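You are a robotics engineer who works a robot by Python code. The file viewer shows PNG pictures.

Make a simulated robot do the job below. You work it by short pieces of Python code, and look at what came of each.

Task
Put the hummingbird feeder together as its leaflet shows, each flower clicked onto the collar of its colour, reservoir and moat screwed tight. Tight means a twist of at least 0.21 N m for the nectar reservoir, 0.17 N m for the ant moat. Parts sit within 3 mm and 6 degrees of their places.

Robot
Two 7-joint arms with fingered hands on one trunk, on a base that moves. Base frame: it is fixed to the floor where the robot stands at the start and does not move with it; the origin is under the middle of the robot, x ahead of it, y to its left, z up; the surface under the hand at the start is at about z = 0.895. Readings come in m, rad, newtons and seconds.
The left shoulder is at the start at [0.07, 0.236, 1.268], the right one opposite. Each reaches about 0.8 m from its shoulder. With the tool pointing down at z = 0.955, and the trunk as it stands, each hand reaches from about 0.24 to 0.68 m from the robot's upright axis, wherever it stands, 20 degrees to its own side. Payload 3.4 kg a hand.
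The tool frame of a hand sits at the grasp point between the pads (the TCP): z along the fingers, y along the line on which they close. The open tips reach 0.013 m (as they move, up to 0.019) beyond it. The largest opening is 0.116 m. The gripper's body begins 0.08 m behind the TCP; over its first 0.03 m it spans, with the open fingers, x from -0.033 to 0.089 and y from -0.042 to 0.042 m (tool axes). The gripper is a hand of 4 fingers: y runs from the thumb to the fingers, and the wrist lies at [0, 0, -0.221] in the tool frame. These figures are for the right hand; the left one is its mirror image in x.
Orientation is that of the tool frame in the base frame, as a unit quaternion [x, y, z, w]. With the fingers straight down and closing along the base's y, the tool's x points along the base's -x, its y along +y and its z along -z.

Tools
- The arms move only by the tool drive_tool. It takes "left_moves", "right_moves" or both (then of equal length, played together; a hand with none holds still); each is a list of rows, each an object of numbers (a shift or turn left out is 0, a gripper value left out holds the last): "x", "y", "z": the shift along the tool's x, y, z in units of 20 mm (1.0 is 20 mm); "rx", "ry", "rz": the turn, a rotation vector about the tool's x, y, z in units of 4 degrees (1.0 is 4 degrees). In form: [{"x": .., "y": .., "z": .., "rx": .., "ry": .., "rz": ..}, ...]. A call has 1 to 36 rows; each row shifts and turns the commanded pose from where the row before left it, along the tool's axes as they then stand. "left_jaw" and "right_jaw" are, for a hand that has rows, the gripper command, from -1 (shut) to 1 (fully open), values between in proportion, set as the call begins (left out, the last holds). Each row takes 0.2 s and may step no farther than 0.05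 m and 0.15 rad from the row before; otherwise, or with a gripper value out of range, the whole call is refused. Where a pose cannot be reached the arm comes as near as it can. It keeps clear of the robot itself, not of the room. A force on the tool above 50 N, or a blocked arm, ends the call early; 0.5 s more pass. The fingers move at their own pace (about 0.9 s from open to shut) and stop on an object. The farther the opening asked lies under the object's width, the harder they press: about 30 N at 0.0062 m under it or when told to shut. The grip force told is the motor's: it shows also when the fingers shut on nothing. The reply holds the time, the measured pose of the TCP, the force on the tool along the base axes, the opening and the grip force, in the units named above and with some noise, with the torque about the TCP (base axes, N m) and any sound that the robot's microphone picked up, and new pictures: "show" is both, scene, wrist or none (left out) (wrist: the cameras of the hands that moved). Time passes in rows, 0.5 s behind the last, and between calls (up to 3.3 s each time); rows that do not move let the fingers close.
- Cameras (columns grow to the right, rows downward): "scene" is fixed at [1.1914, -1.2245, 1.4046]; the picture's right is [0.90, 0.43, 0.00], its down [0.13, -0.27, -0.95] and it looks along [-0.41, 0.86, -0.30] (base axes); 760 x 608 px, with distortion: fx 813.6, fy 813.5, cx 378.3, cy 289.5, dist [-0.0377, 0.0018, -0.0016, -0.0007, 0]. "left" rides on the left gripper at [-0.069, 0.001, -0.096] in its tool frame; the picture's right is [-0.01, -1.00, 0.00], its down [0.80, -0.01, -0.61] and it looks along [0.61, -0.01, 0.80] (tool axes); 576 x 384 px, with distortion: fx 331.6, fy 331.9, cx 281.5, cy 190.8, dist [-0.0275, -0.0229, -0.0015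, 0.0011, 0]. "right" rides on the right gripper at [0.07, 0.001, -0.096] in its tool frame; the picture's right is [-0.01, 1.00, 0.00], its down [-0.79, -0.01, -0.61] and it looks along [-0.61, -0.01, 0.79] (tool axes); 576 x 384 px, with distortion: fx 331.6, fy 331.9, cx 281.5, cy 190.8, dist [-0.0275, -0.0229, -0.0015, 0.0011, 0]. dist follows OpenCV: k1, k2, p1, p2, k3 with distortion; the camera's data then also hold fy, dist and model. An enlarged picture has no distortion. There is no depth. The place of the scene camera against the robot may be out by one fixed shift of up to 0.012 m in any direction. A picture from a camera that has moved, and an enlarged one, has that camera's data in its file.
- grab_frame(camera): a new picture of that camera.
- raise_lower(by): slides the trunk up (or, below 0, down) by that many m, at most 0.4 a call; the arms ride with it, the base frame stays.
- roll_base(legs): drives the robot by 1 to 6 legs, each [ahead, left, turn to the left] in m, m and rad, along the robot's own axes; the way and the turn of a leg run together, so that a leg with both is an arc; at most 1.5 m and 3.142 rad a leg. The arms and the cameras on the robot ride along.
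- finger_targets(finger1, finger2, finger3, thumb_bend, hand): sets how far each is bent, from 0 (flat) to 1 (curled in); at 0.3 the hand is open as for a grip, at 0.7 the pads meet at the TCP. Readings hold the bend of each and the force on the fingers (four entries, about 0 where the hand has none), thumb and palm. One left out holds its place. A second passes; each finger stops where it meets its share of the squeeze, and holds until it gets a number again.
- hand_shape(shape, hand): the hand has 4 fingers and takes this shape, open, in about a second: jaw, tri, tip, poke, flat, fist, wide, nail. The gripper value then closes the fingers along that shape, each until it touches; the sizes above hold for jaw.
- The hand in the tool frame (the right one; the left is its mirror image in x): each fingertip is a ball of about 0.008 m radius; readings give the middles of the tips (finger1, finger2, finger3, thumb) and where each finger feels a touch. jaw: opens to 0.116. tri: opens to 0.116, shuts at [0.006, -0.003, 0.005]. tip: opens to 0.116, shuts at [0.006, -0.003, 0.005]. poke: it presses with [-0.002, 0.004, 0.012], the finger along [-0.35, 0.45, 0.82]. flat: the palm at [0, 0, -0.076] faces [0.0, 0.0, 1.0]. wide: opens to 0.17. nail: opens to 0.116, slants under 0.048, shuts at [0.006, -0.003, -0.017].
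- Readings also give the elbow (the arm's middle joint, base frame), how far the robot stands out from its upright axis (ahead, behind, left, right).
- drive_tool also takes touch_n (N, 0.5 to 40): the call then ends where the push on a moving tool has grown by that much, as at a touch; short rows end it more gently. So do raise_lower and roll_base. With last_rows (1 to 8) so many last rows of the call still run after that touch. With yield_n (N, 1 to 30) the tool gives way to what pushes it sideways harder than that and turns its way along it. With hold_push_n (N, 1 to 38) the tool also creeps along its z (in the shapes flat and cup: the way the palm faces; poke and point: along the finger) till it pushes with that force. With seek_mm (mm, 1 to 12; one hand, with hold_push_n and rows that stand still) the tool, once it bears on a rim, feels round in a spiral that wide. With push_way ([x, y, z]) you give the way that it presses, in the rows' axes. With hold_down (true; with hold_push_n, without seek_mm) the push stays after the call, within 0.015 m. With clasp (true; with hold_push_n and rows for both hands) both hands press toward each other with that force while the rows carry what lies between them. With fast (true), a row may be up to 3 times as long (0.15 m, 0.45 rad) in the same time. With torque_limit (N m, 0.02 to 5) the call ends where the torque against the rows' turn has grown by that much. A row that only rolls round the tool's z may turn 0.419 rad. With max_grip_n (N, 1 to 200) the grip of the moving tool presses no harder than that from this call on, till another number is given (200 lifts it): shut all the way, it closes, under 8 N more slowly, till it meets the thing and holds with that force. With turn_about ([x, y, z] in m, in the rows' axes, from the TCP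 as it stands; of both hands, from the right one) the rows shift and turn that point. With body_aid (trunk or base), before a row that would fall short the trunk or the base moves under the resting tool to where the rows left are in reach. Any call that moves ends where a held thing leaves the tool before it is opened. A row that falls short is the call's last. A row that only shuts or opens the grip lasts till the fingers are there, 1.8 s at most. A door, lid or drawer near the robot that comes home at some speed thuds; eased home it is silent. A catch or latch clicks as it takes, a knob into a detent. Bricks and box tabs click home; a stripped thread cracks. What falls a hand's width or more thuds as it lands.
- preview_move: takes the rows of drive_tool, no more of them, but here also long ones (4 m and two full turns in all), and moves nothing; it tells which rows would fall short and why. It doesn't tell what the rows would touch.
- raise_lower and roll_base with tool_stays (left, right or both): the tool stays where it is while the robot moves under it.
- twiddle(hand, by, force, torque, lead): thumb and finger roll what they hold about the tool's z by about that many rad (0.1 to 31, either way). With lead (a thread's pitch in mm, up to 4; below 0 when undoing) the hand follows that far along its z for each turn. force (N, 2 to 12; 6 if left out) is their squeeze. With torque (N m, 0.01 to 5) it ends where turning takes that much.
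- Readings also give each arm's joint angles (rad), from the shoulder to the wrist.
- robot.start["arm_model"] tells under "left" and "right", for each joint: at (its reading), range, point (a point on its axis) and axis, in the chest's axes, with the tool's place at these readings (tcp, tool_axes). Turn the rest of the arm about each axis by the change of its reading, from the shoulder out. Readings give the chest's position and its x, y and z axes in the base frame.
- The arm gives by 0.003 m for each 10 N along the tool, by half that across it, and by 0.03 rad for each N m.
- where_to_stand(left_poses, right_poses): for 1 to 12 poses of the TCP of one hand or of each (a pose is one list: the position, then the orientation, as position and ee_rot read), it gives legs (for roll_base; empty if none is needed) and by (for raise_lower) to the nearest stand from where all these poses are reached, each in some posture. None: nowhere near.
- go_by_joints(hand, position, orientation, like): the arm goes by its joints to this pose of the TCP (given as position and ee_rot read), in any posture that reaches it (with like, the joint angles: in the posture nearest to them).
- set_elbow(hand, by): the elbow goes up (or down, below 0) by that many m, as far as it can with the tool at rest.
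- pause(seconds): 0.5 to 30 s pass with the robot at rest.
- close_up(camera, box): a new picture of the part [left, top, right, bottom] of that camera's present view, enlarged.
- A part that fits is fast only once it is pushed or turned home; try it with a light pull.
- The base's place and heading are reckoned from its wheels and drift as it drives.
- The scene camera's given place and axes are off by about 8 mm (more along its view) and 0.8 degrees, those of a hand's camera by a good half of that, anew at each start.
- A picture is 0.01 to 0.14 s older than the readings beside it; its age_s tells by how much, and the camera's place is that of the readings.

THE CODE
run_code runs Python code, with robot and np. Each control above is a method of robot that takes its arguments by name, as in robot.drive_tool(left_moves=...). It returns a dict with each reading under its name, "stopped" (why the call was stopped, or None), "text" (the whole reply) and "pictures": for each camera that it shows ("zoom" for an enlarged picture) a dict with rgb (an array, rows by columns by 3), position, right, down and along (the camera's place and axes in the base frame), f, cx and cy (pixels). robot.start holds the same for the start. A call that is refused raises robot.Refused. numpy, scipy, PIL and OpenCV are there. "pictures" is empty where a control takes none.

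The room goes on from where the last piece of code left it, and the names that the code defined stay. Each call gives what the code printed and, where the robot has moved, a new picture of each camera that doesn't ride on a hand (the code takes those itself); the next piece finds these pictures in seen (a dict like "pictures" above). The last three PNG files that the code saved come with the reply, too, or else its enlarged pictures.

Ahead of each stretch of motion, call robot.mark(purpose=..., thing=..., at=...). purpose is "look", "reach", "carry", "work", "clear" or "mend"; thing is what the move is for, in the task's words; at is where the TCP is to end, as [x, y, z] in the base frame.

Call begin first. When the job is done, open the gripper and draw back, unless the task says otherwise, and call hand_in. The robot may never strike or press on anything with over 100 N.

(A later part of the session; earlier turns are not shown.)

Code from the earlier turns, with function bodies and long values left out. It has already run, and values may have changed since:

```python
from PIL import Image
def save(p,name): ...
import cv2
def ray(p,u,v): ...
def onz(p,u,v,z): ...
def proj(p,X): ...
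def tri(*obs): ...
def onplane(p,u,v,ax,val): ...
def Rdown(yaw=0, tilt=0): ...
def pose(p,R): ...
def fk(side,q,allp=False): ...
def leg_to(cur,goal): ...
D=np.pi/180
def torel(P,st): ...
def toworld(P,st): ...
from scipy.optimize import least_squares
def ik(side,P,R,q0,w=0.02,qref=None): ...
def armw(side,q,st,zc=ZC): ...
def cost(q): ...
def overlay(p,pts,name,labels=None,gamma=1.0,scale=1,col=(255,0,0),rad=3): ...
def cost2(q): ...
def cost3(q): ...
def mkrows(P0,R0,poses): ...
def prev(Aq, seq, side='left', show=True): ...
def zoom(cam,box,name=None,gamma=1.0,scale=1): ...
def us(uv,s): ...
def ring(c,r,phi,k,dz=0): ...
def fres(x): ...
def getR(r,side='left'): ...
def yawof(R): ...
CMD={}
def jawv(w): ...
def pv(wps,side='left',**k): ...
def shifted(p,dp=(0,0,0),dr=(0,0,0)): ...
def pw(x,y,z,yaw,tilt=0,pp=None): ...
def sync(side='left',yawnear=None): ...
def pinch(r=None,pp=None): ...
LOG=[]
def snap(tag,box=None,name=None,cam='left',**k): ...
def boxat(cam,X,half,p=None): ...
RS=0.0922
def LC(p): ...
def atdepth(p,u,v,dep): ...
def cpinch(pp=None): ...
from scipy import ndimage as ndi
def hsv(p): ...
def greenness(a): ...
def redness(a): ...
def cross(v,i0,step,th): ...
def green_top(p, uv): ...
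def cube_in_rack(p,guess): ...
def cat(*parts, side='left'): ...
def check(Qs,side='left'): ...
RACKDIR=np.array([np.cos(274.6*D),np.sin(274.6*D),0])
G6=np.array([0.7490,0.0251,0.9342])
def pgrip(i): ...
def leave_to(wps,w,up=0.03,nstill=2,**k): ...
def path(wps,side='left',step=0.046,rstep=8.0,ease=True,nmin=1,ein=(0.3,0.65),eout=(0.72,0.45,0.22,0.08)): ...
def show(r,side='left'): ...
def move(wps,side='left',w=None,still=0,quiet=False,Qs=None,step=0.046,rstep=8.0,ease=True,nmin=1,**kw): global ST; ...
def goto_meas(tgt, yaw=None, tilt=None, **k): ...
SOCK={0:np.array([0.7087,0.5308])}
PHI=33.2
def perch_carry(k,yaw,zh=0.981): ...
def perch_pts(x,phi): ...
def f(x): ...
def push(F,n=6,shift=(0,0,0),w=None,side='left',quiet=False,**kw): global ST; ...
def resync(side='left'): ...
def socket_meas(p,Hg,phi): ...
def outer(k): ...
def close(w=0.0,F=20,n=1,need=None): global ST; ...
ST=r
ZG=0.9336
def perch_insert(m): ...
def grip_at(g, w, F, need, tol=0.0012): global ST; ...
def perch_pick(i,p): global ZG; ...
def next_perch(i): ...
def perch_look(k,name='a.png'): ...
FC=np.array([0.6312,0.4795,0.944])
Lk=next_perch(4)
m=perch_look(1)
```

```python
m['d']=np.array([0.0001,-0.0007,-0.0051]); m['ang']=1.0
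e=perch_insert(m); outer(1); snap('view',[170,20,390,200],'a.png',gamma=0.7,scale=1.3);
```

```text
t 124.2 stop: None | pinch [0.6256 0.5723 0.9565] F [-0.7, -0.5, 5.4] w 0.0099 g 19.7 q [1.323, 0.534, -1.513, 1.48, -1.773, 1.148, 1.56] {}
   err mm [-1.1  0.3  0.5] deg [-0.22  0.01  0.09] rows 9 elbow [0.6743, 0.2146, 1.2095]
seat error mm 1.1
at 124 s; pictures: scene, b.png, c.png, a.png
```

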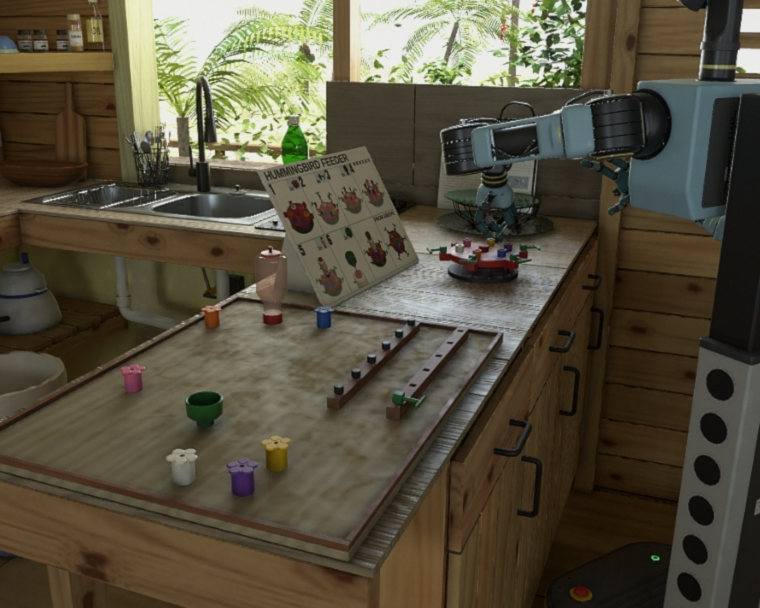

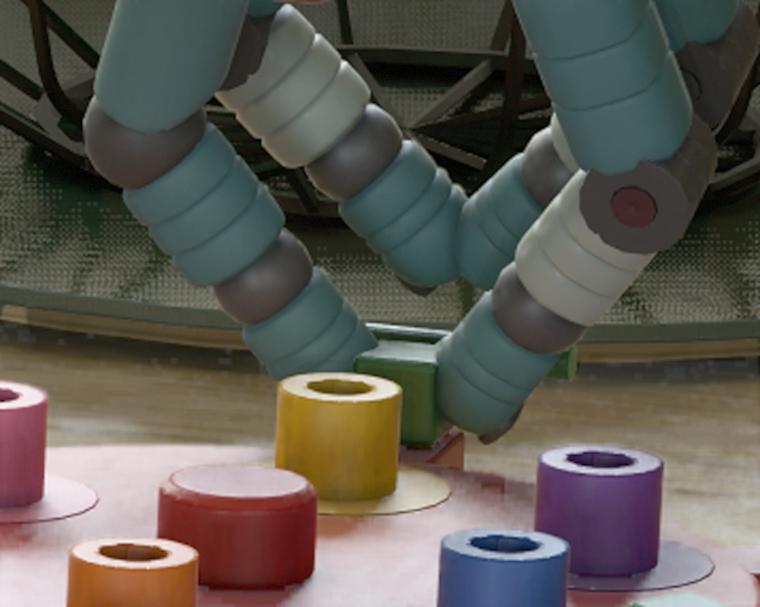

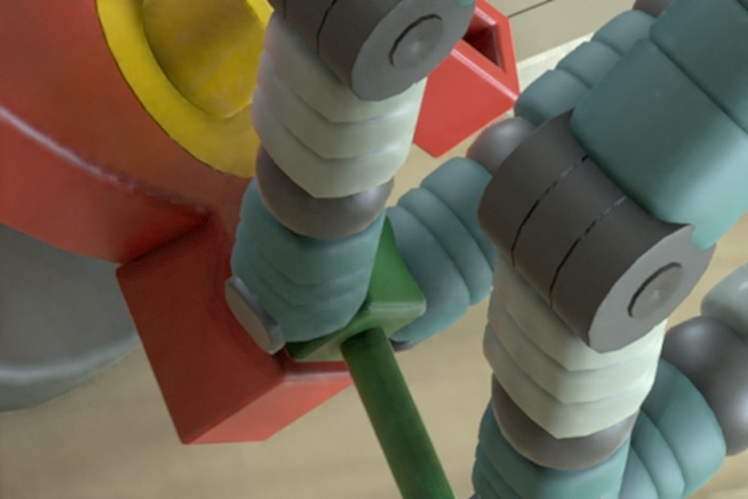

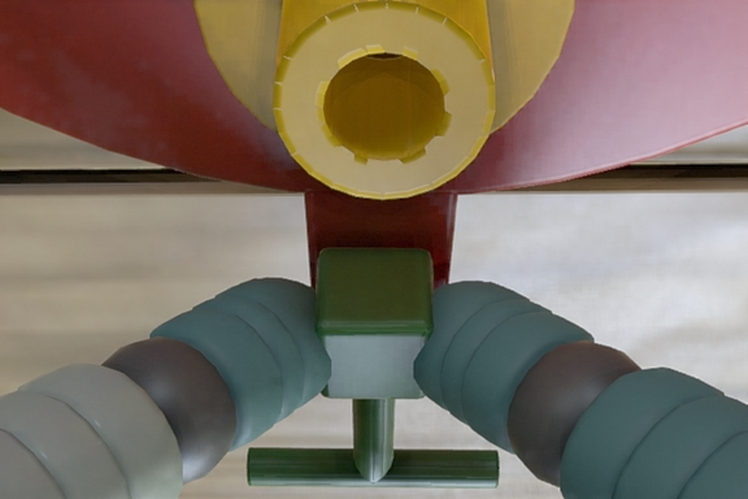

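```python
SOCK[1]=pinch()[:2].copy()
def perch_look(k,name='a.png'):
    phi=PHI+60*k; S=ring(FC,RS,PHI*D,k); ro=np.array([np.cos(phi*D),np.sin(phi*D),0]); ta=np.array([-ro[1],ro[0],0])
    p=snap('perch over %d'%k,[220,28,340,108],gamma=0.7,scale=1.3); q=LC(p); snap('view',[170,20,390,200],name,gamma=0.7,scale=1.3)
    u,v,w=socket_meas(p,S,phi); X=onz(q,u,v,0.9432); lw=w*((X-q['position'])@q['along'])/p['f']
    Tg=np.array(ST['left_position'])+getR(ST).apply([-0.031,0.0026,0.022])
    u2,v2,w2=green_top(p,proj(q,Tg)); T=onz(q,u2,v2,pinch()[2]-0.0261-0.55*(ZG-0.9349))+0.0037*ro; X=X+0.005*ro
    d=np.array([(X-T)@ro,(X-T)@ta,(X-T)[2]]); ang=((T-pinch())@ro-0.001)/0.025/D
    print('hole',X,'lug w %.2f'%(lw*1000),'peg px',np.round([u2,v2,w2],1),'lean %.1f'%ang,'d mm',(d*1000).round(2))
    return dict(d=d,ro=ro,ta=ta,tip=getR(ST).inv().apply(T-ST['left_position']),ang=ang,k=k)
Lk=next_perch(5)
perch_pick(5,Lk)
r=perch_carry(2,PHI+300,zh=0.979)
m=perch_look(2); outer(2)
```

```text
t 132.3 stop: None | pinch [ 0.7728 -0.2795  0.9491] F [0.5, -0.6, 0.1] w 0.0352 g 0.0 q [1.422, 2.161, -1.95, 1.049, -1.415, 1.484, -2.084] {'left_mean force': [0.08, 0.1, -0.08]}
   err mm [1.4 0.4 0.1] deg [-0.19 -0.06 -0.21] rows 29 elbow [0.9279, -0.0892, 1.2748]
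Traceback (most recent call last):
  File "code53", line 12, in <module>
    Lk=next_perch(5)
  File "code51", line 22, in next_perch
    p=snap('perch hover',[190,30,380,157],'a.png',gamma=0.8); print(cube_in_rack(p,g+[-0.008,0,-0.002])); return p
                                                                    ~~~~~~~~~~~~^^^^^^^^^^^^^^^^^^^^^^^
  File "code37", line 22, in cube_in_rack
    q=LC(p); u,v,w=green_top(p,proj(q,guess))
                   ~~~~~~~~~^^^^^^^^^^^^^^^^^
  File "code37", line 14, in green_top
    g=greenness(hsv(p)); u,v=int(uv[0]),int(uv[1]); th=0.45*np.median(g[v-3:v+4,u-3:u+4]); assert th>0.05
                                                                                                  ^^^^^^^
AssertionError
at 132 s; pictures: scene, a.png
```

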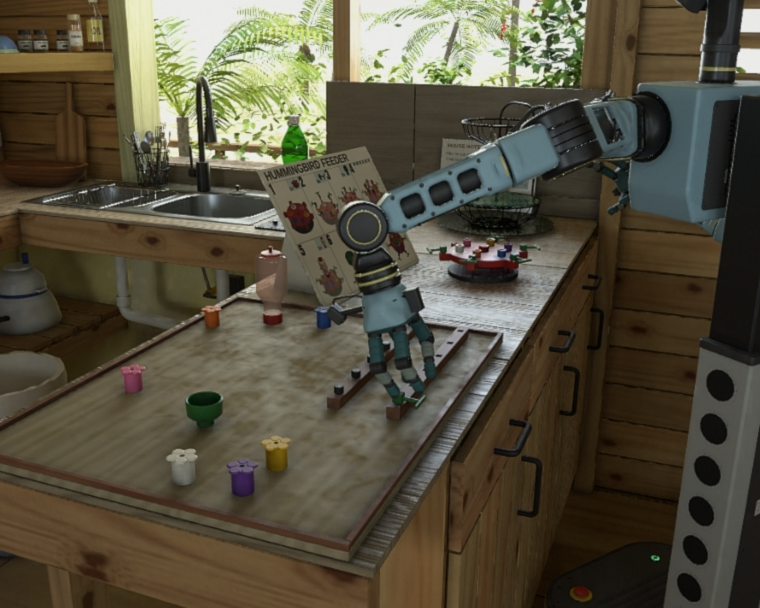

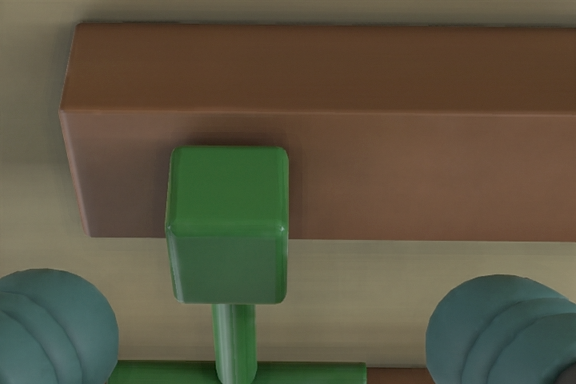

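```python
def pgrip(i): return G6+RACKDIR*0.062*i
Lk=LOG[-1]; print(cube_in_rack(Lk,pgrip(5)+[-0.008,0,-0.002]))
perch_pick(5,Lk)
r=perch_carry(2,PHI+300,zh=0.979)
m=perch_look(2); outer(2)
```

```text
(array([ 0.7648, -0.2859,  0.925 ]), np.float64(0.013713165596939077))
t 133.2 stop: None | pinch [ 0.7711 -0.2831  0.9352] F [-0.1, 0.5, 0.2] w 0.0352 g 0.1 q [1.468, 2.117, -2.021, 0.97, -1.396, 1.459, -2.119] {}
   err mm [-0.7  1.8 -0.5] deg [-0.12  0.05  0.04] rows 3 elbow [0.9164, -0.0905, 1.2669]
t 134.6 stop: None | pinch [ 0.7711 -0.2832  0.9352] F [-0.6, -0.3, -0.2] w 0.0121 g 30.0 q [1.466, 2.117, -2.019, 0.972, -1.398, 1.457, -2.117] {'left_mean force': [-0.22, -0.11, -0.06]}
   tips [[-0.0191, 0.0121, 0.0042], [0.0188, 0.0041, 0.0016], [0.0192, -0.0046, 0.0003], [-0.0183, -0.0105, 0.0029]] [26.4, 0.1, 0.0, 0.1, 26.4, 0.0]
t 141.0 stop: None | pinch [0.5462 0.5221 0.978 ] F [0.6, -0.1, 0.1] w 0.0121 g 28.8 q [1.307, 0.595, -1.415, 1.468, -2.075, 1.356, 2.552] {'left_mean force': [0.06, -0.01, -0.22]}
   err mm [-2.7  1.1 -1.1] deg [-0.2  -0.17 -0.07] rows 28 elbow [0.6757, 0.195, 1.2097]
hole [0.5466 0.5222 0.9432] lug w 17.27 peg px [296.7 279.9 101. ] lean -3.1 d mm [ 0.1  -1.18 -8.5 ]
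at 141 s; pictures: scene, a.png, b.png, c.png
```

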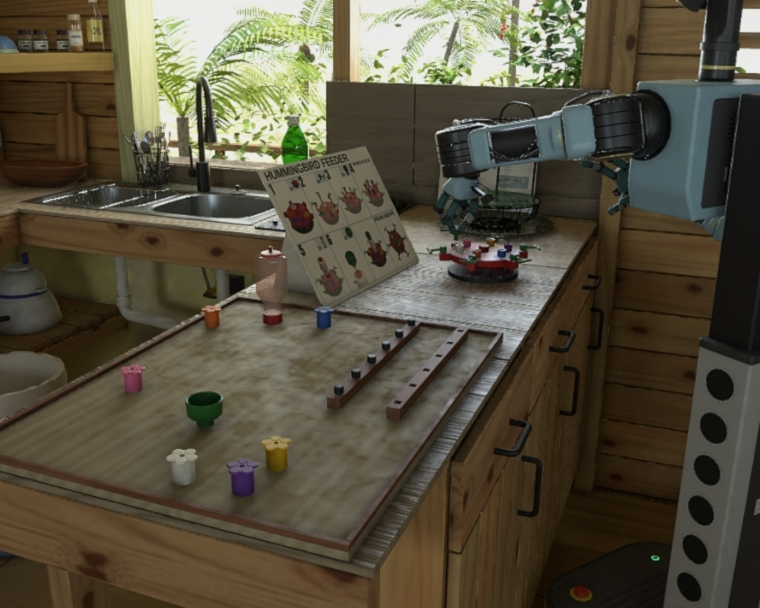

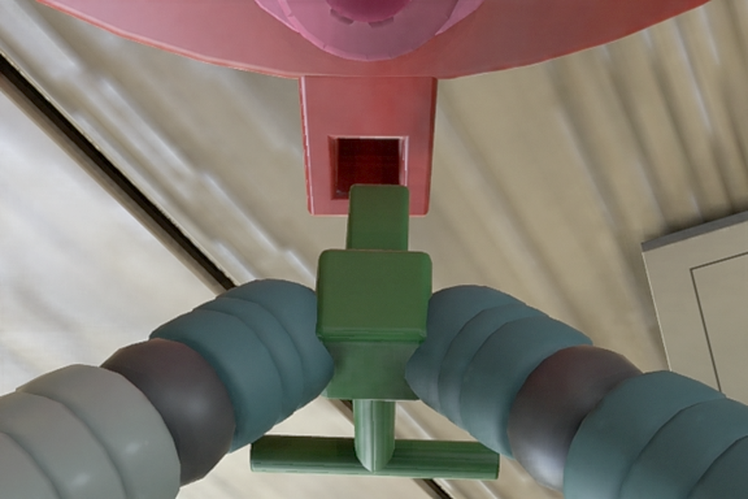

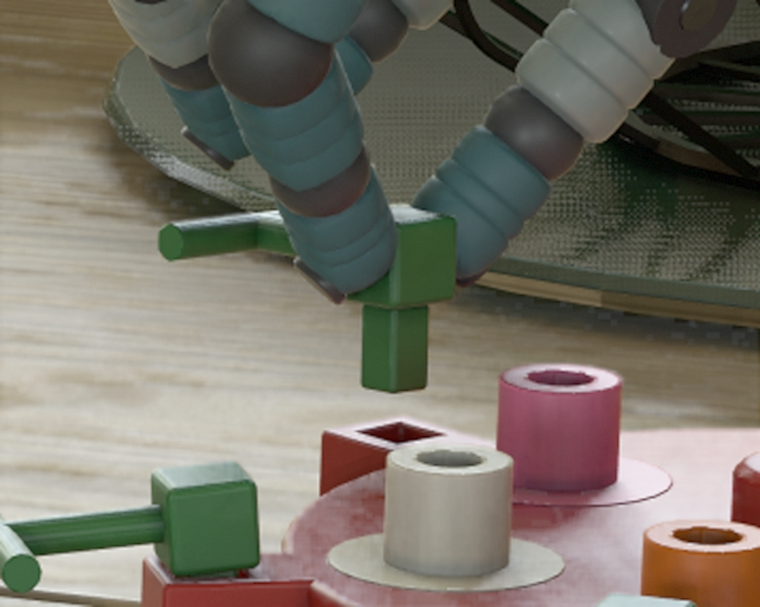

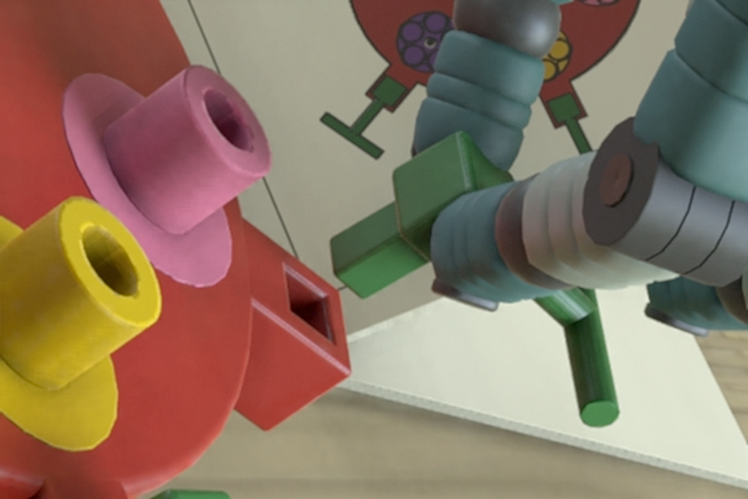

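```python
m['d']=np.array([0.0003,-0.0012,-0.0078]); m['ang']=-1.5
e=perch_insert(m); outer(2); snap('view',[170,20,390,200],'a.png',gamma=0.7,scale=1.3);
```

```text
t 143.1 stop: None | pinch [0.5483 0.5222 0.9551] F [1.0, -0.7, 5.9] w 0.0121 g 28.5 q [1.269, 0.592, -1.436, 1.468, -2.129, 1.307, 2.578] {}
   err mm [-1.4  0.3  0.9] deg [-0.45  0.   -0.07] rows 9 elbow [0.6801, 0.1993, 1.1994]
seat error mm -0.0
at 143 s; pictures: scene, b.png, c.png, a.png
```

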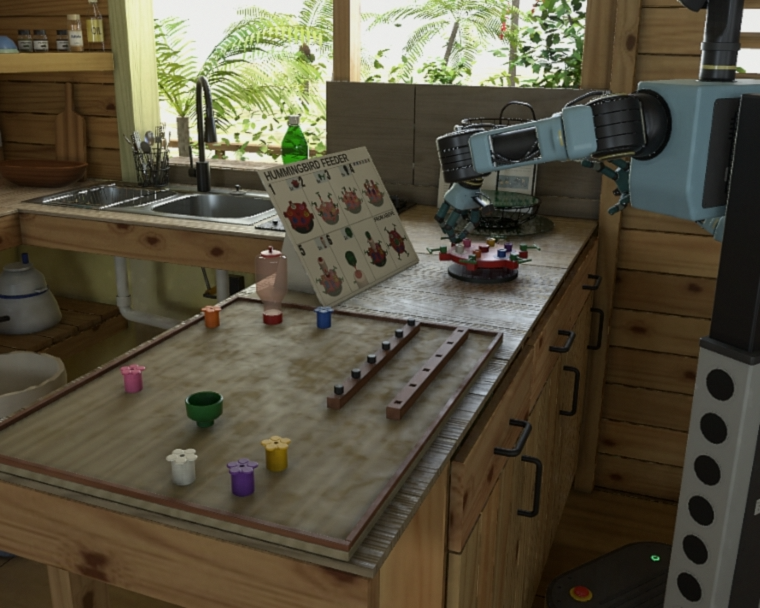

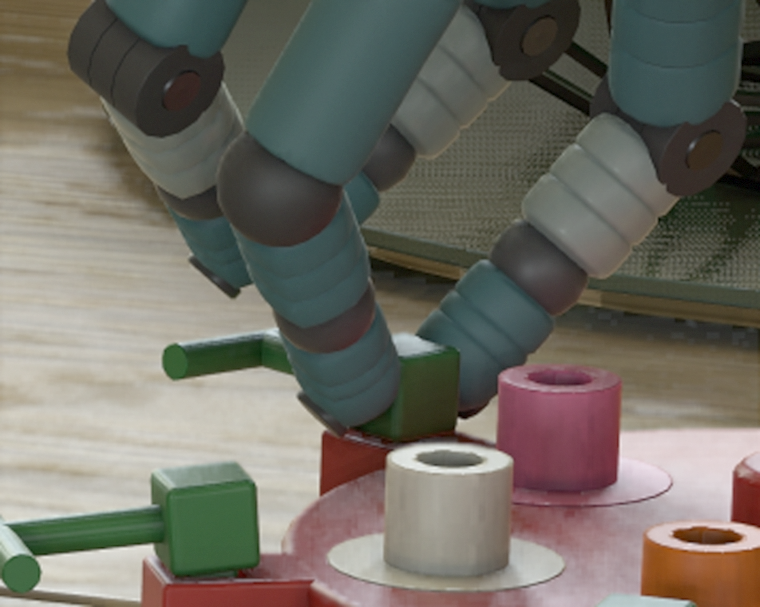

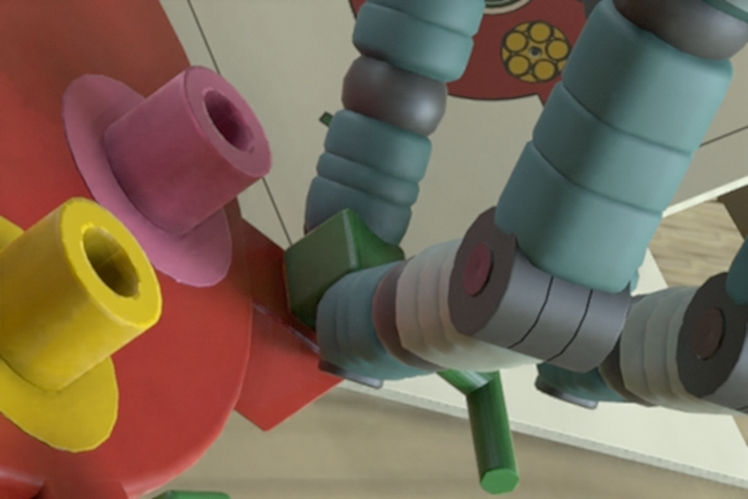

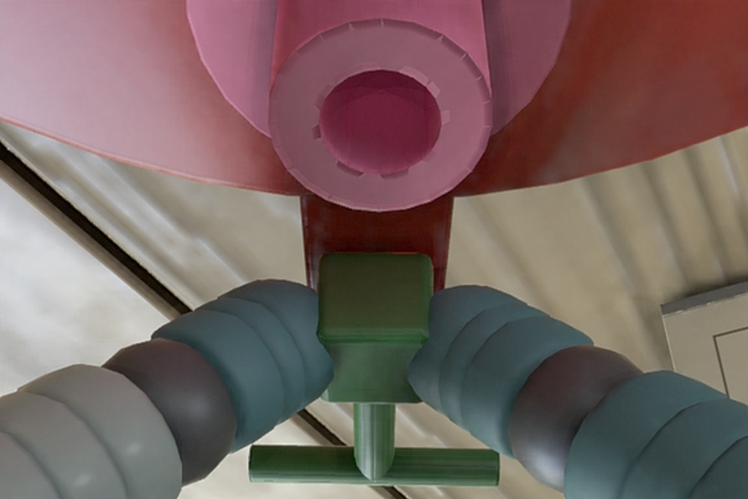

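```python
SOCK[2]=pinch()[:2].copy()
FC=np.array([*np.mean(list(SOCK.values()),0),0.9435]); print(FC,{k:(round(np.linalg.norm(v-FC[:2]),4),round(np.arctan2(*(v-FC[:2])[::-1])/D%60,1)) for k,v in SOCK.items()})
RC=0.0563; RS=0.093; YI=364.6
I6=np.array([0.6585,0.0170,0.934])
def igrip(i): return I6+RACKDIR*0.062*i
def next_insert(i,up=0.035):
    g=igrip(i); robot.mark(purpose='reach',thing='black insert',at=[float(v) for v in pw(*g,YI,-20)[:3]])
    c=CMD['left']; s0=np.array(pw(*(cpinch()+[0,0,up]),c['yaw'],c['tilt'])); e=np.array(pw(g[0],g[1],0.975,YI,-20))
    mid=(s0+e)/2; mid[2]=1.03; mid[0]=min(mid[0],0.62)
    r=leave_to([tuple(mid),tuple(e),pw(g[0],g[1],0.948,YI,-20)],0.034,up=up)
    return snap('insert hover',[190,40,380,167],'a.png',gamma=0.6,scale=1.6)
Lk=next_insert(0)
snap('s',[420,222,550,290],'b.png',cam='scene',gamma=0.7,scale=1.4); snap('r',boxat('right',FC,140),'c.png',cam='right',gamma=0.8,scale=1.8);
```

```text
[0.6307 0.4799 0.9435] {0: (np.float64(0.0932), np.float64(33.1)), 5: (np.float64(0.0951), np.float64(32.5)), 4: (np.float64(0.0925), np.float64(32.9)), 3: (np.float64(0.0936), np.float64(31.7)), 1: (np.float64(0.0925), np.float64(33.1)), 2: (np.float64(0.0926), np.float64(32.8))}
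t 150.2 stop: None | pinch [0.6561 0.0159 0.9482] F [-0.6, -0.1, -0.9] w 0.0351 g 0.0 q [1.157, 2.299, -1.74, 2.271, -1.967, 0.761, 2.37] {'left_mean force': [-0.07, 0.0, -0.04]}
   err mm [-2.4 -1.   0.2] deg [-0.26 -0.07 -0.13] rows 21 elbow [0.9572, -0.0813, 1.3282]
at 150 s; pictures: scene, a.png, b.png, c.png
```

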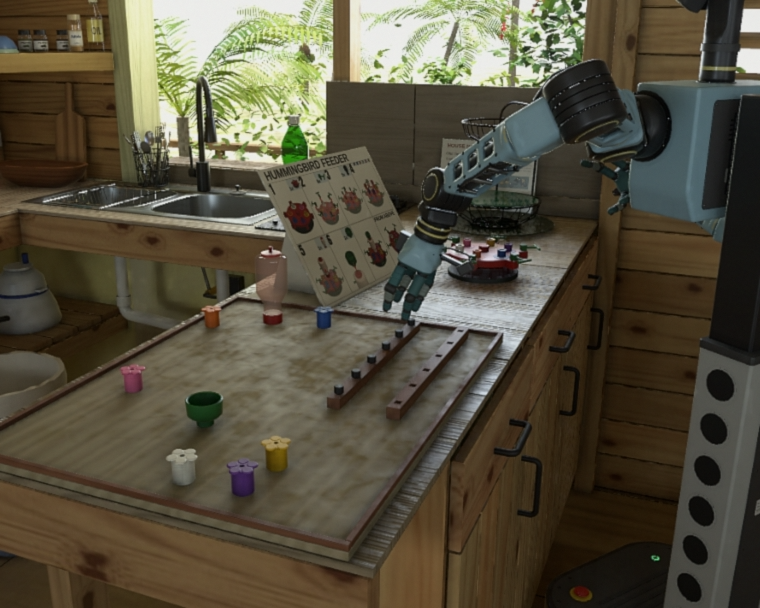

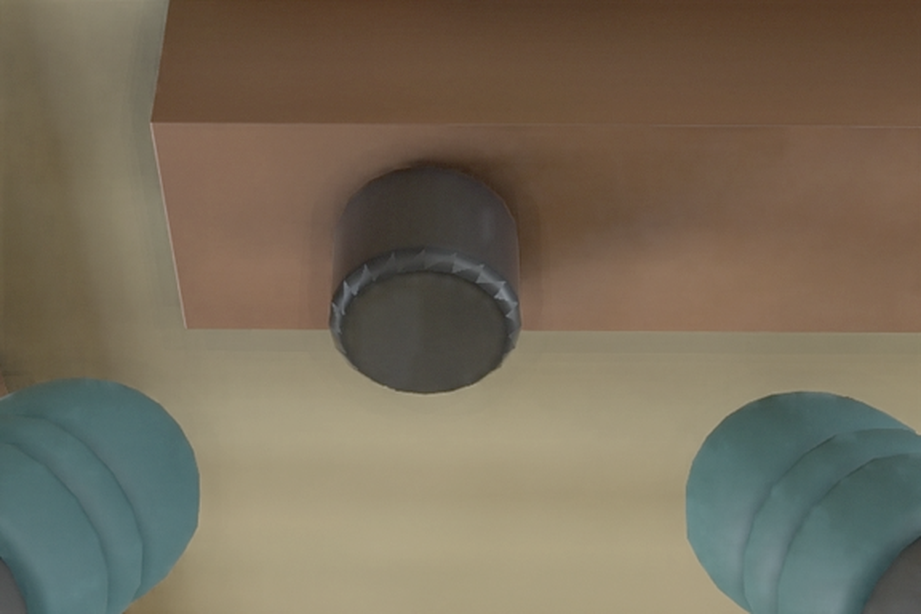

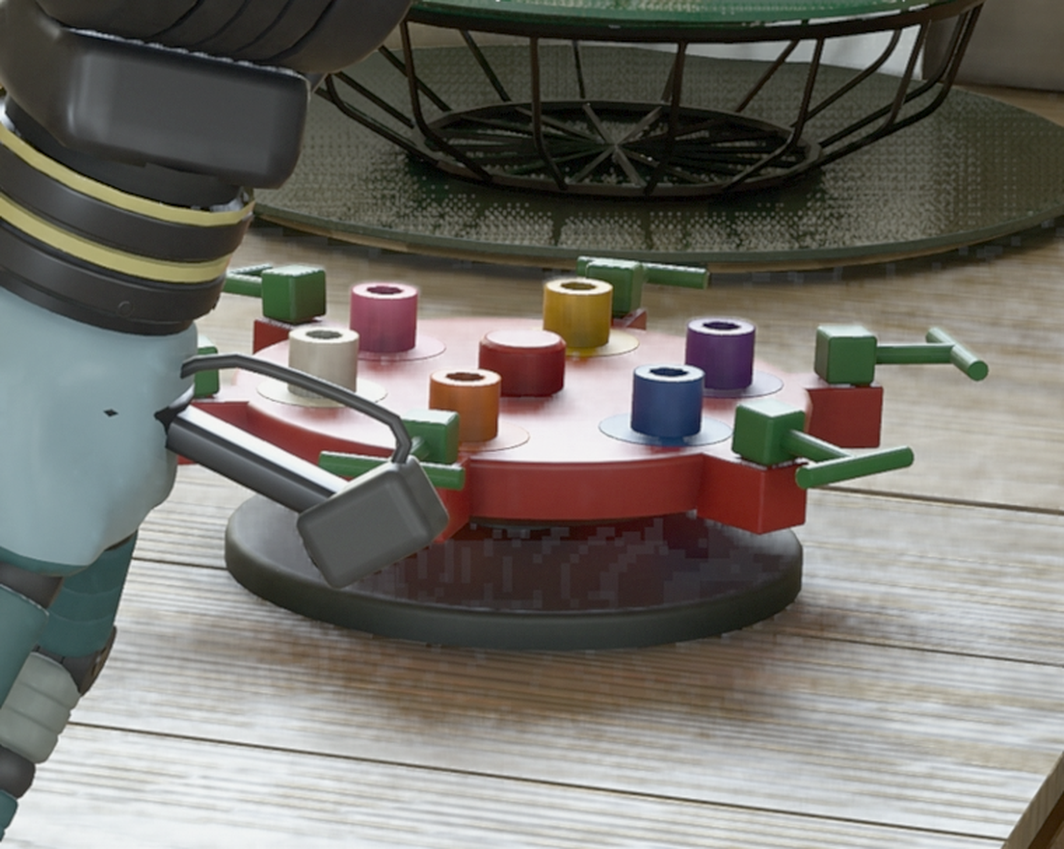

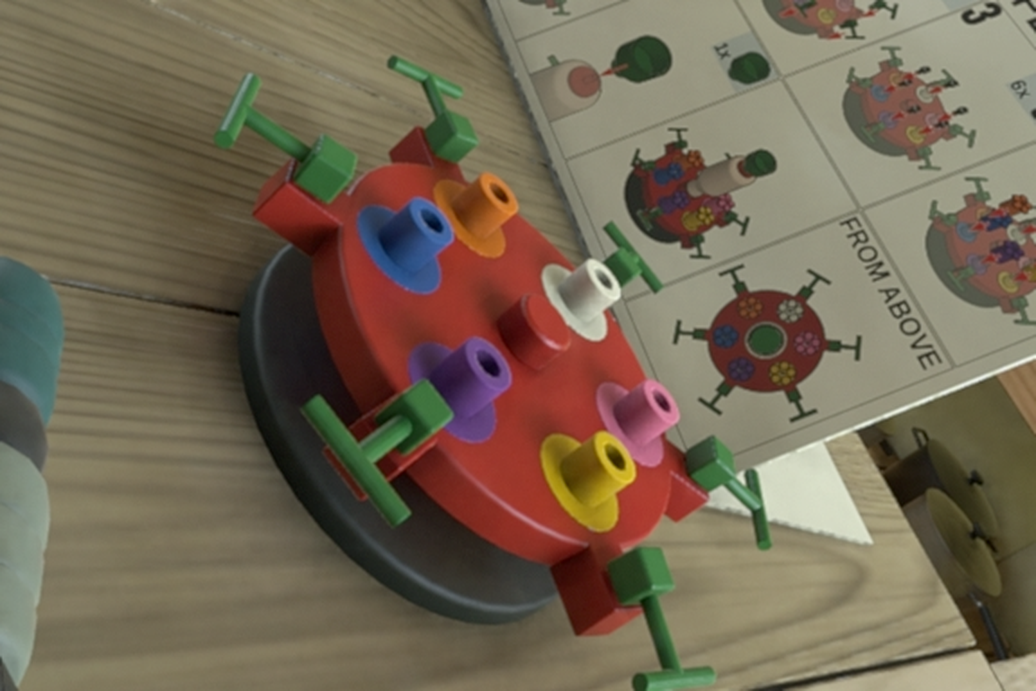

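```python
def lab(p):
    if 'lab' not in p:
        a=np.asarray(p['rgb']).astype(np.float32)/255
        p['lab']=ndi.gaussian_filter(cv2.cvtColor(a**0.8,cv2.COLOR_RGB2Lab),(0.8,0.8,0))
    return p['lab']
def edge_pts(q,L,C,r,angs,span,dark_in=False,wl=1.0):
    out=[]; H,W=L.shape[:2]
    for a in angs:
        e=np.array([np.cos(a),np.sin(a),0]); t=np.linspace(-span,span,61)
        uv=proj(q,C+np.outer(r+t,e))
        if uv.min()<1 or uv[:,0].max()>W-2 or uv[:,1].max()>H-2: continue
        v=np.stack([ndi.map_coordinates(L[...,c],[uv[:,1],uv[:,0]],order=1) for c in range(3)],1)*[wl,1,1]
        g=np.gradient(v,axis=0); s=g[:,0] if dark_in else np.linalg.norm(g,axis=1)
        s=ndi.gaussian_filter1d(s,1.0); i=int(np.argmax(s[2:-2]))+2
        dd=(s[i-1]-s[i+1])/(2*(s[i-1]-2*s[i]+s[i+1])-1e-9); dd=np.clip(dd,-1,1)
        out.append(C+(r+t[i]+dd*(t[1]-t[0]))*e)
    return np.array(out)
def fit_circle(p,C,r,a0,a1,span=0.004,fixr=False,q=None,n=48,**k):
    q=LC(p) if q is None else q; L=lab(p); C=np.array(C,float)
    for sp in (span,span*0.6,0.0012,0.0007):
        P=edge_pts(q,L,C,r,np.linspace(a0,a1,n)*D,sp,**k)
        s=least_squares(lambda x:np.r_[(np.linalg.norm(P[:,:2]-x[:2],axis=1)-x[2])*1000,(x[2]-r)*1000*(30 if fixr else 0.5)],[C[0],C[1],r],loss='cauchy',f_scale=0.25,x_scale=0.001)
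        C[:2]=s.x[:2]; r=r if fixr else s.x[2]
    return C,r,float(np.median(np.abs(s.fun[:-1]))),P
def head_in_rack(p,g):
    q=LC(p); L=lab(p)[...,0]; u,v=proj(q,[g[0],g[1],0.931]); ref=np.percentile(L[int(v)-25:int(v)+25,int(u)-25:int(u)+25],30)
    A_=lab(p); m=(np.hypot(A_[...,1],A_[...,2])<11)&(L<np.median(L)-3); m=ndi.binary_opening(m,iterations=4); lb,n=ndi.label(m)
    cs=ndi.center_of_mass(m,lb,range(1,n+1)); sz=ndi.sum(m,lb,range(1,n+1)); j=int(np.argmin([np.hypot(c[1]-u,c[0]-v)+(1e3 if s<4000 else 0) for c,s in zip(cs,sz)]))
    C=onz(q,cs[j][1],cs[j][0],0.930); C[2]=0.9343; y=CMD['left']['yaw']
    return fit_circle(p,C,0.0067,y+85,y+275,span=0.002,dark_in=True)
C,r_,res,P=head_in_rack(Lk,igrip(0)); print(C,r_,res)
q=LC(Lk); print('bottom near',onz(q,*us((428,164),1.6),0.925),'top centre',onz(q,*us((425,329),1.6),0.935),'rack edges',onz(q,*us((430,124),1.6),0.925),onz(q,*us((430,330),1.6),0.925), 'w',np.linalg.norm(onz(q,*us((329,318),1.6),0.934)-onz(q,*us((522,322),1.6),0.934)))
overlay(q,P,'a.png',gamma=0.6,scale=1.6,rad=1)
```

```text
[0.6594 0.019  0.9343] 0.006778377166525627 0.056426460871260034
bottom near [0.6661 0.0193 0.925 ] top centre [0.6597 0.019  0.935 ] rack edges [0.6694 0.0195 0.925 ] [0.6503 0.0179 0.925 ] w 0.013872820659775619
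at 150 s; pictures: a.png
```

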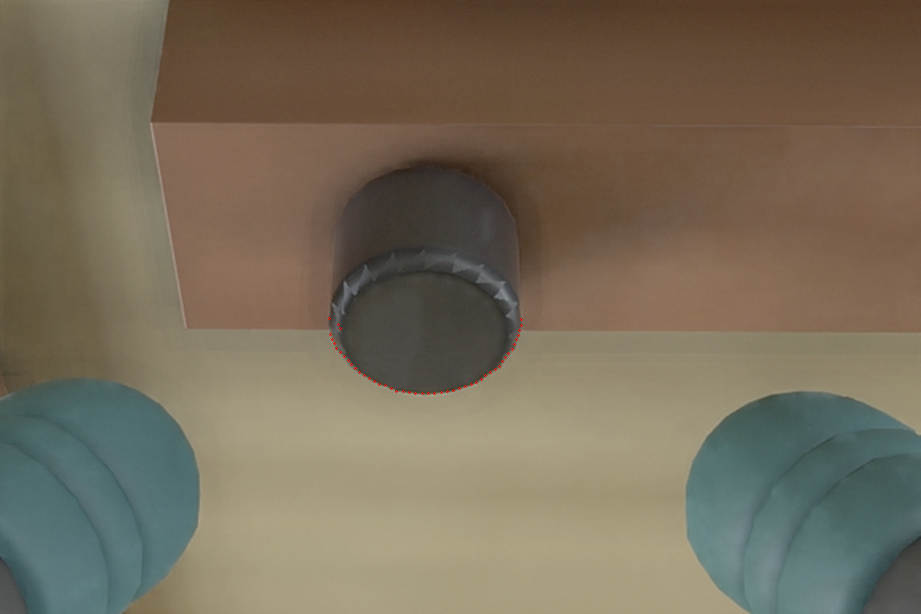

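```python
def insert_pick(i,p):
    global ZG
    C,r_,res,P=head_in_rack(p,igrip(i)); print('head',C,r_,res); assert abs(r_-0.0068)<0.0005 and res<0.15
    g=np.array([C[0]+0.0001,C[1]-0.0005,0.9335]); assert np.linalg.norm(g-igrip(i))<0.008
    resync(); r=goto_meas(g,step=0.008,still=1); assert r['stopped'] is None and r['left_contact_force'][2]<8
    e=g-pinch(); f=r['left_contact_force'][2]
    if f>3: e[2]=0.0004*(f-1.5)
    elif f>1.3 or abs(e[2])<0.0009: e[2]=0
    if np.linalg.norm(e)>0.0012: r=move([pw(*(cpinch()+e),YI,-20)])
    r=close(0.008,200,need=9); assert 0.007<r['left_grip_width']<0.014 and r['left_gripper_force']>8
    ZG=pinch()[2]; snap('grip',[205,70,355,170],'g.png',gamma=0.6,scale=1.3)
YP=320
def insert_carry(k,zh=0.995):
    S=ring(FC,RC,PHI*D,k); c=cpinch(); y0=CMD['left']['yaw']
    robot.mark(purpose='carry',thing='black insert',at=[float(v) for v in pw(S[0],S[1],0.969,YP,-20)[:3]])
    e=np.array(pw(S[0],S[1],1.022,YP,-20)); s0=np.array(pw(c[0],c[1],c[2]+0.045,y0,-20))
    mid=(e+s0)/2; mid[2]=1.04; mid[0]=min(mid[0],0.62)
    Qs=cat(([pw(*(c+[0,0,0.02]),y0,-20)],dict(step=0.01,ease=False)),([tuple(s0),tuple(mid),tuple(e),pw(S[0],S[1],zh,YP,-20)],dict(ein=(0.6,))))
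    check(Qs); return move(None,Qs=Qs,still=2)
def outerC(k,dz=0.025):
    S=ring(FC,RC,PHI*D,k)
    return snap('s',boxat('scene',S+[0,0,dz],25),'b.png',cam='scene',gamma=0.7), snap('r',boxat('right',S+[0,0,dz+0.002],40),'c.png',cam='right',gamma=0.7,scale=1.3)
PHI=32.8
insert_pick(0,Lk)
r=insert_carry(2,zh=0.997)
Lq=snap('insert over',[195,25,365,160],'a.png',gamma=0.6,scale=2); Sq,Rq=outerC(2)
```

```text
head [0.6594 0.019  0.9343] 0.006778377166525627 0.056426460871260034
t 151.0 stop: None | pinch [0.6593 0.0185 0.9339] F [1.3, 0.6, -0.7] w 0.0351 g 0.1 q [1.159, 2.276, -1.792, 2.267, -2.033, 0.731, 2.419] {}
   err mm [-0.2 -0.1  0.4] deg [-0.13  0.05 -0.04] rows 3 elbow [0.9498, -0.0845, 1.3221]
t 152.4 stop: None | pinch [0.6619 0.0203 0.9362] F [1.5, 0.6, 7.7] w 0.0108 g 15.5 q [1.157, 2.279, -1.785, 2.271, -2.023, 0.737, 2.412] {'left_mean force': [0.18, 0.05, 1.6]}
   tips [[-0.0191, 0.0055, 0.0021], [0.0191, 0.0047, 0.0021], [0.0189, -0.0048, 0.0017], [-0.017, -0.0085, 0.0019]] [14.1, 0.0, 0.1, 0.1, 13.8, 0.0]
t 153.6 stop: stopped in row 4 (left hand): the held thing left the tool; the comman | pinch [0.6586 0.0192 0.9452] F [-0.5, 0.0, 0.0] w 0.007 g 0.1 q [1.15, 2.302, -1.749, 2.288, -1.99, 0.752, 2.395] {}
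   err mm [  74.3 -498.1  -51.8] deg [-0.12  0.11 44.45] rows 21 elbow [0.9525, -0.0843, 1.3265]
at 154 s; pictures: scene, a.png, b.png, c.png
```

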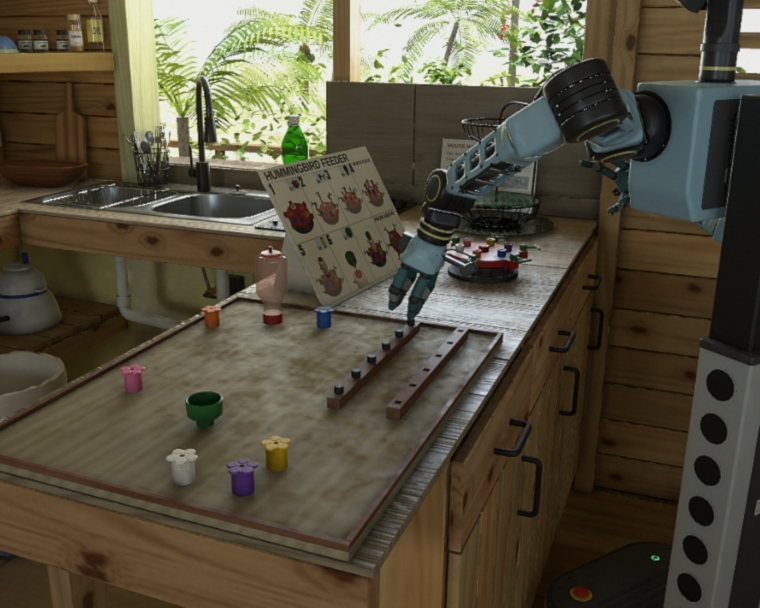

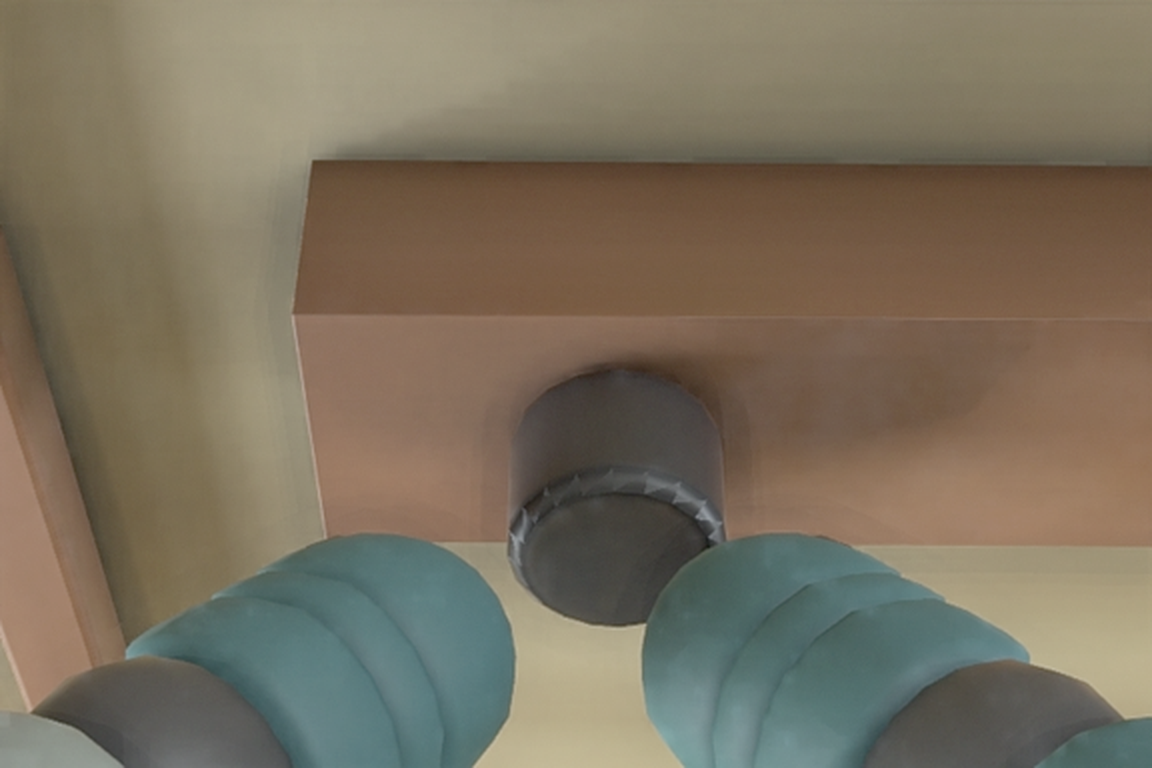

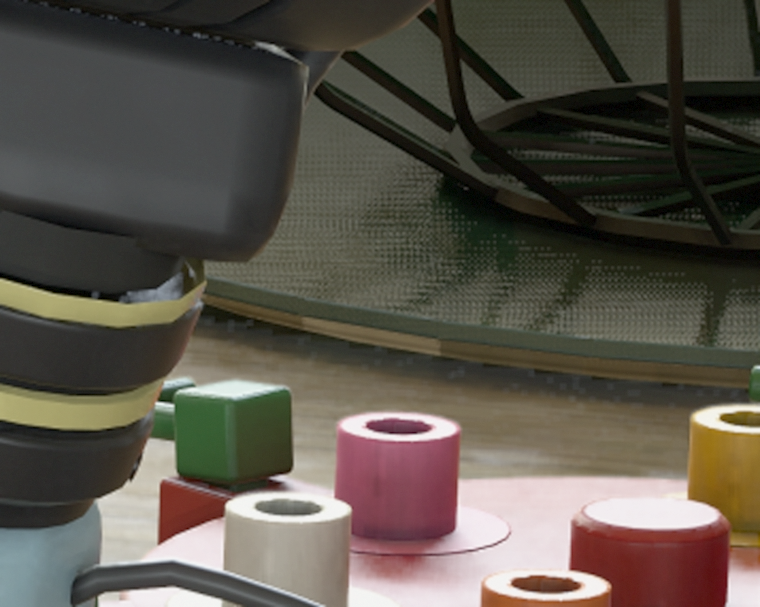

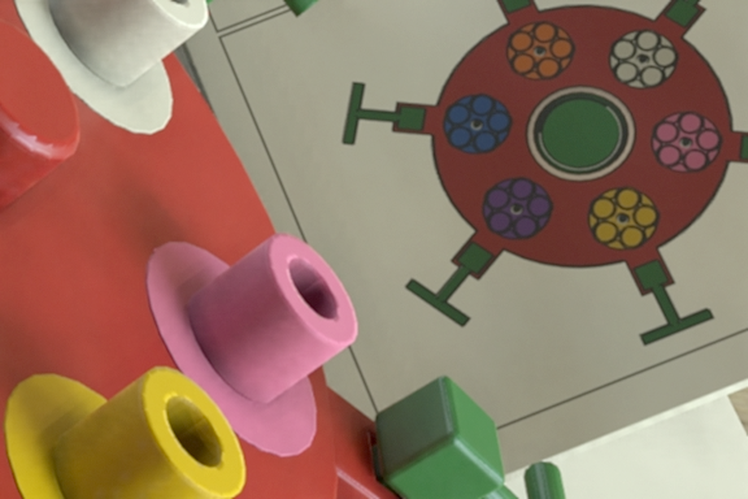

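```python
sync(yawnear=364); print(CMD['left'])
p=[p for p in LOG if p['tag']=='grip'][-1]; a=(p['rgb']/255.)**0.6; Image.fromarray((a*255).astype(np.uint8)).resize((1152,768),Image.LANCZOS).save('a.png'); print(p['ST']['left_touch'],p['ST']['left_bend'])
snap('s',boxat('scene',[0.66,0.019,0.94],22),'b.png',cam='scene',gamma=0.6,scale=1.3)
snap('r',boxat('right',[0.66,0.019,0.94],35),'c.png',cam='right',gamma=0.7,scale=1.6); print(ST['left_fingertips'])
```

```text
{'P': array([0.6425, 0.018 , 0.9564]), 'R': Rotation.from_matrix(array([[-0.9366, -0.0776, -0.3418],
                            [-0.072 ,  0.997 , -0.029 ],
                            [ 0.343 , -0.0025, -0.9393]])), 'yaw': np.float64(364.44862374450315), 'tilt': np.float64(-20.06135897174772)}
[[-0.0167, 0.0053, 0.0092], None, None, [-0.0169, -0.0073, 0.0089]] [0.72, 0.72, 0.72, 0.67]
[[-0.0186, 0.0124, 0.0056], [0.0189, 0.0117, 0.0052], [0.0187, -0.0103, 0.0047], [-0.0194, -0.0119, 0.0048]]
at 154 s; pictures: a.png, b.png, c.png
```

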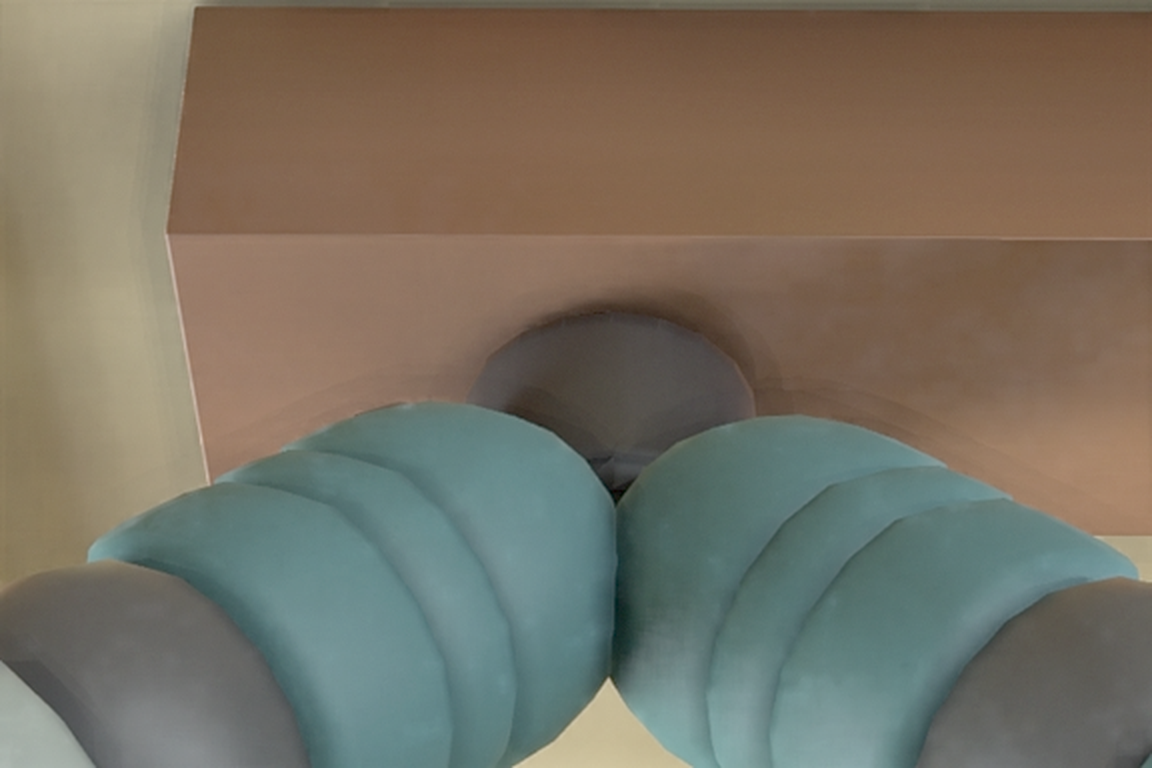

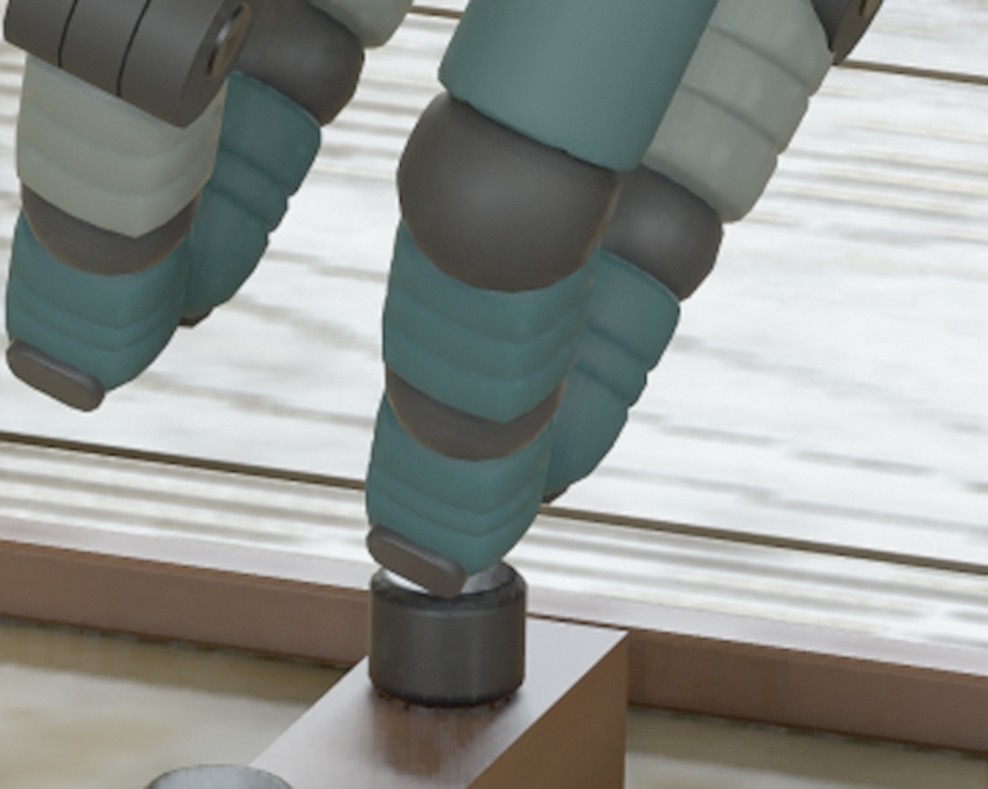

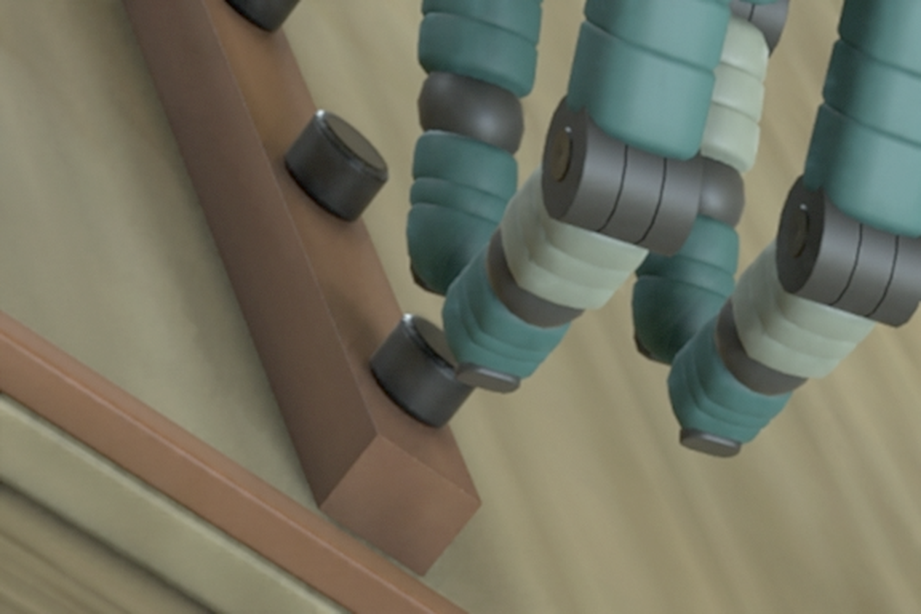

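```python
YI=274.6; TI=-7; YP=272.8
I6=np.array([0.6594,0.0190,0.932])
robot.mark(purpose='mend',thing='black insert',at=[float(v) for v in pw(*igrip(0),YI,TI)[:3]])
g=igrip(0)
Qs=path([pw(g[0],g[1],0.952,320,-13),pw(g[0],g[1],0.948,YI,TI)]); check(Qs)
r=move(None,Qs=Qs,w=0.034,still=1)
Lk=snap('insert hover',[190,55,380,182],'a.png',gamma=0.6,scale=1.6)
C,r_,res,P=head_in_rack(Lk,igrip(0)); print(C,r_,res); overlay(LC(Lk),P,'a.png',gamma=0.6,scale=1.6,rad=1)
```

```text
t 157.0 stop: None | pinch [0.6605 0.0198 0.9484] F [0.2, 0.1, 0.0] w 0.0334 g 0.0 q [1.117, 2.155, -1.621, 2.077, -1.433, 1.016, 0.49] {}
   err mm [1.  0.8 0.4] deg [ 0.07 -0.21  0.26] rows 16 elbow [0.9117, -0.0846, 1.321]
[0.6579 0.0167 0.9343] 0.006226223244281906 0.08096702576561224
at 157 s; pictures: scene, a.png
```

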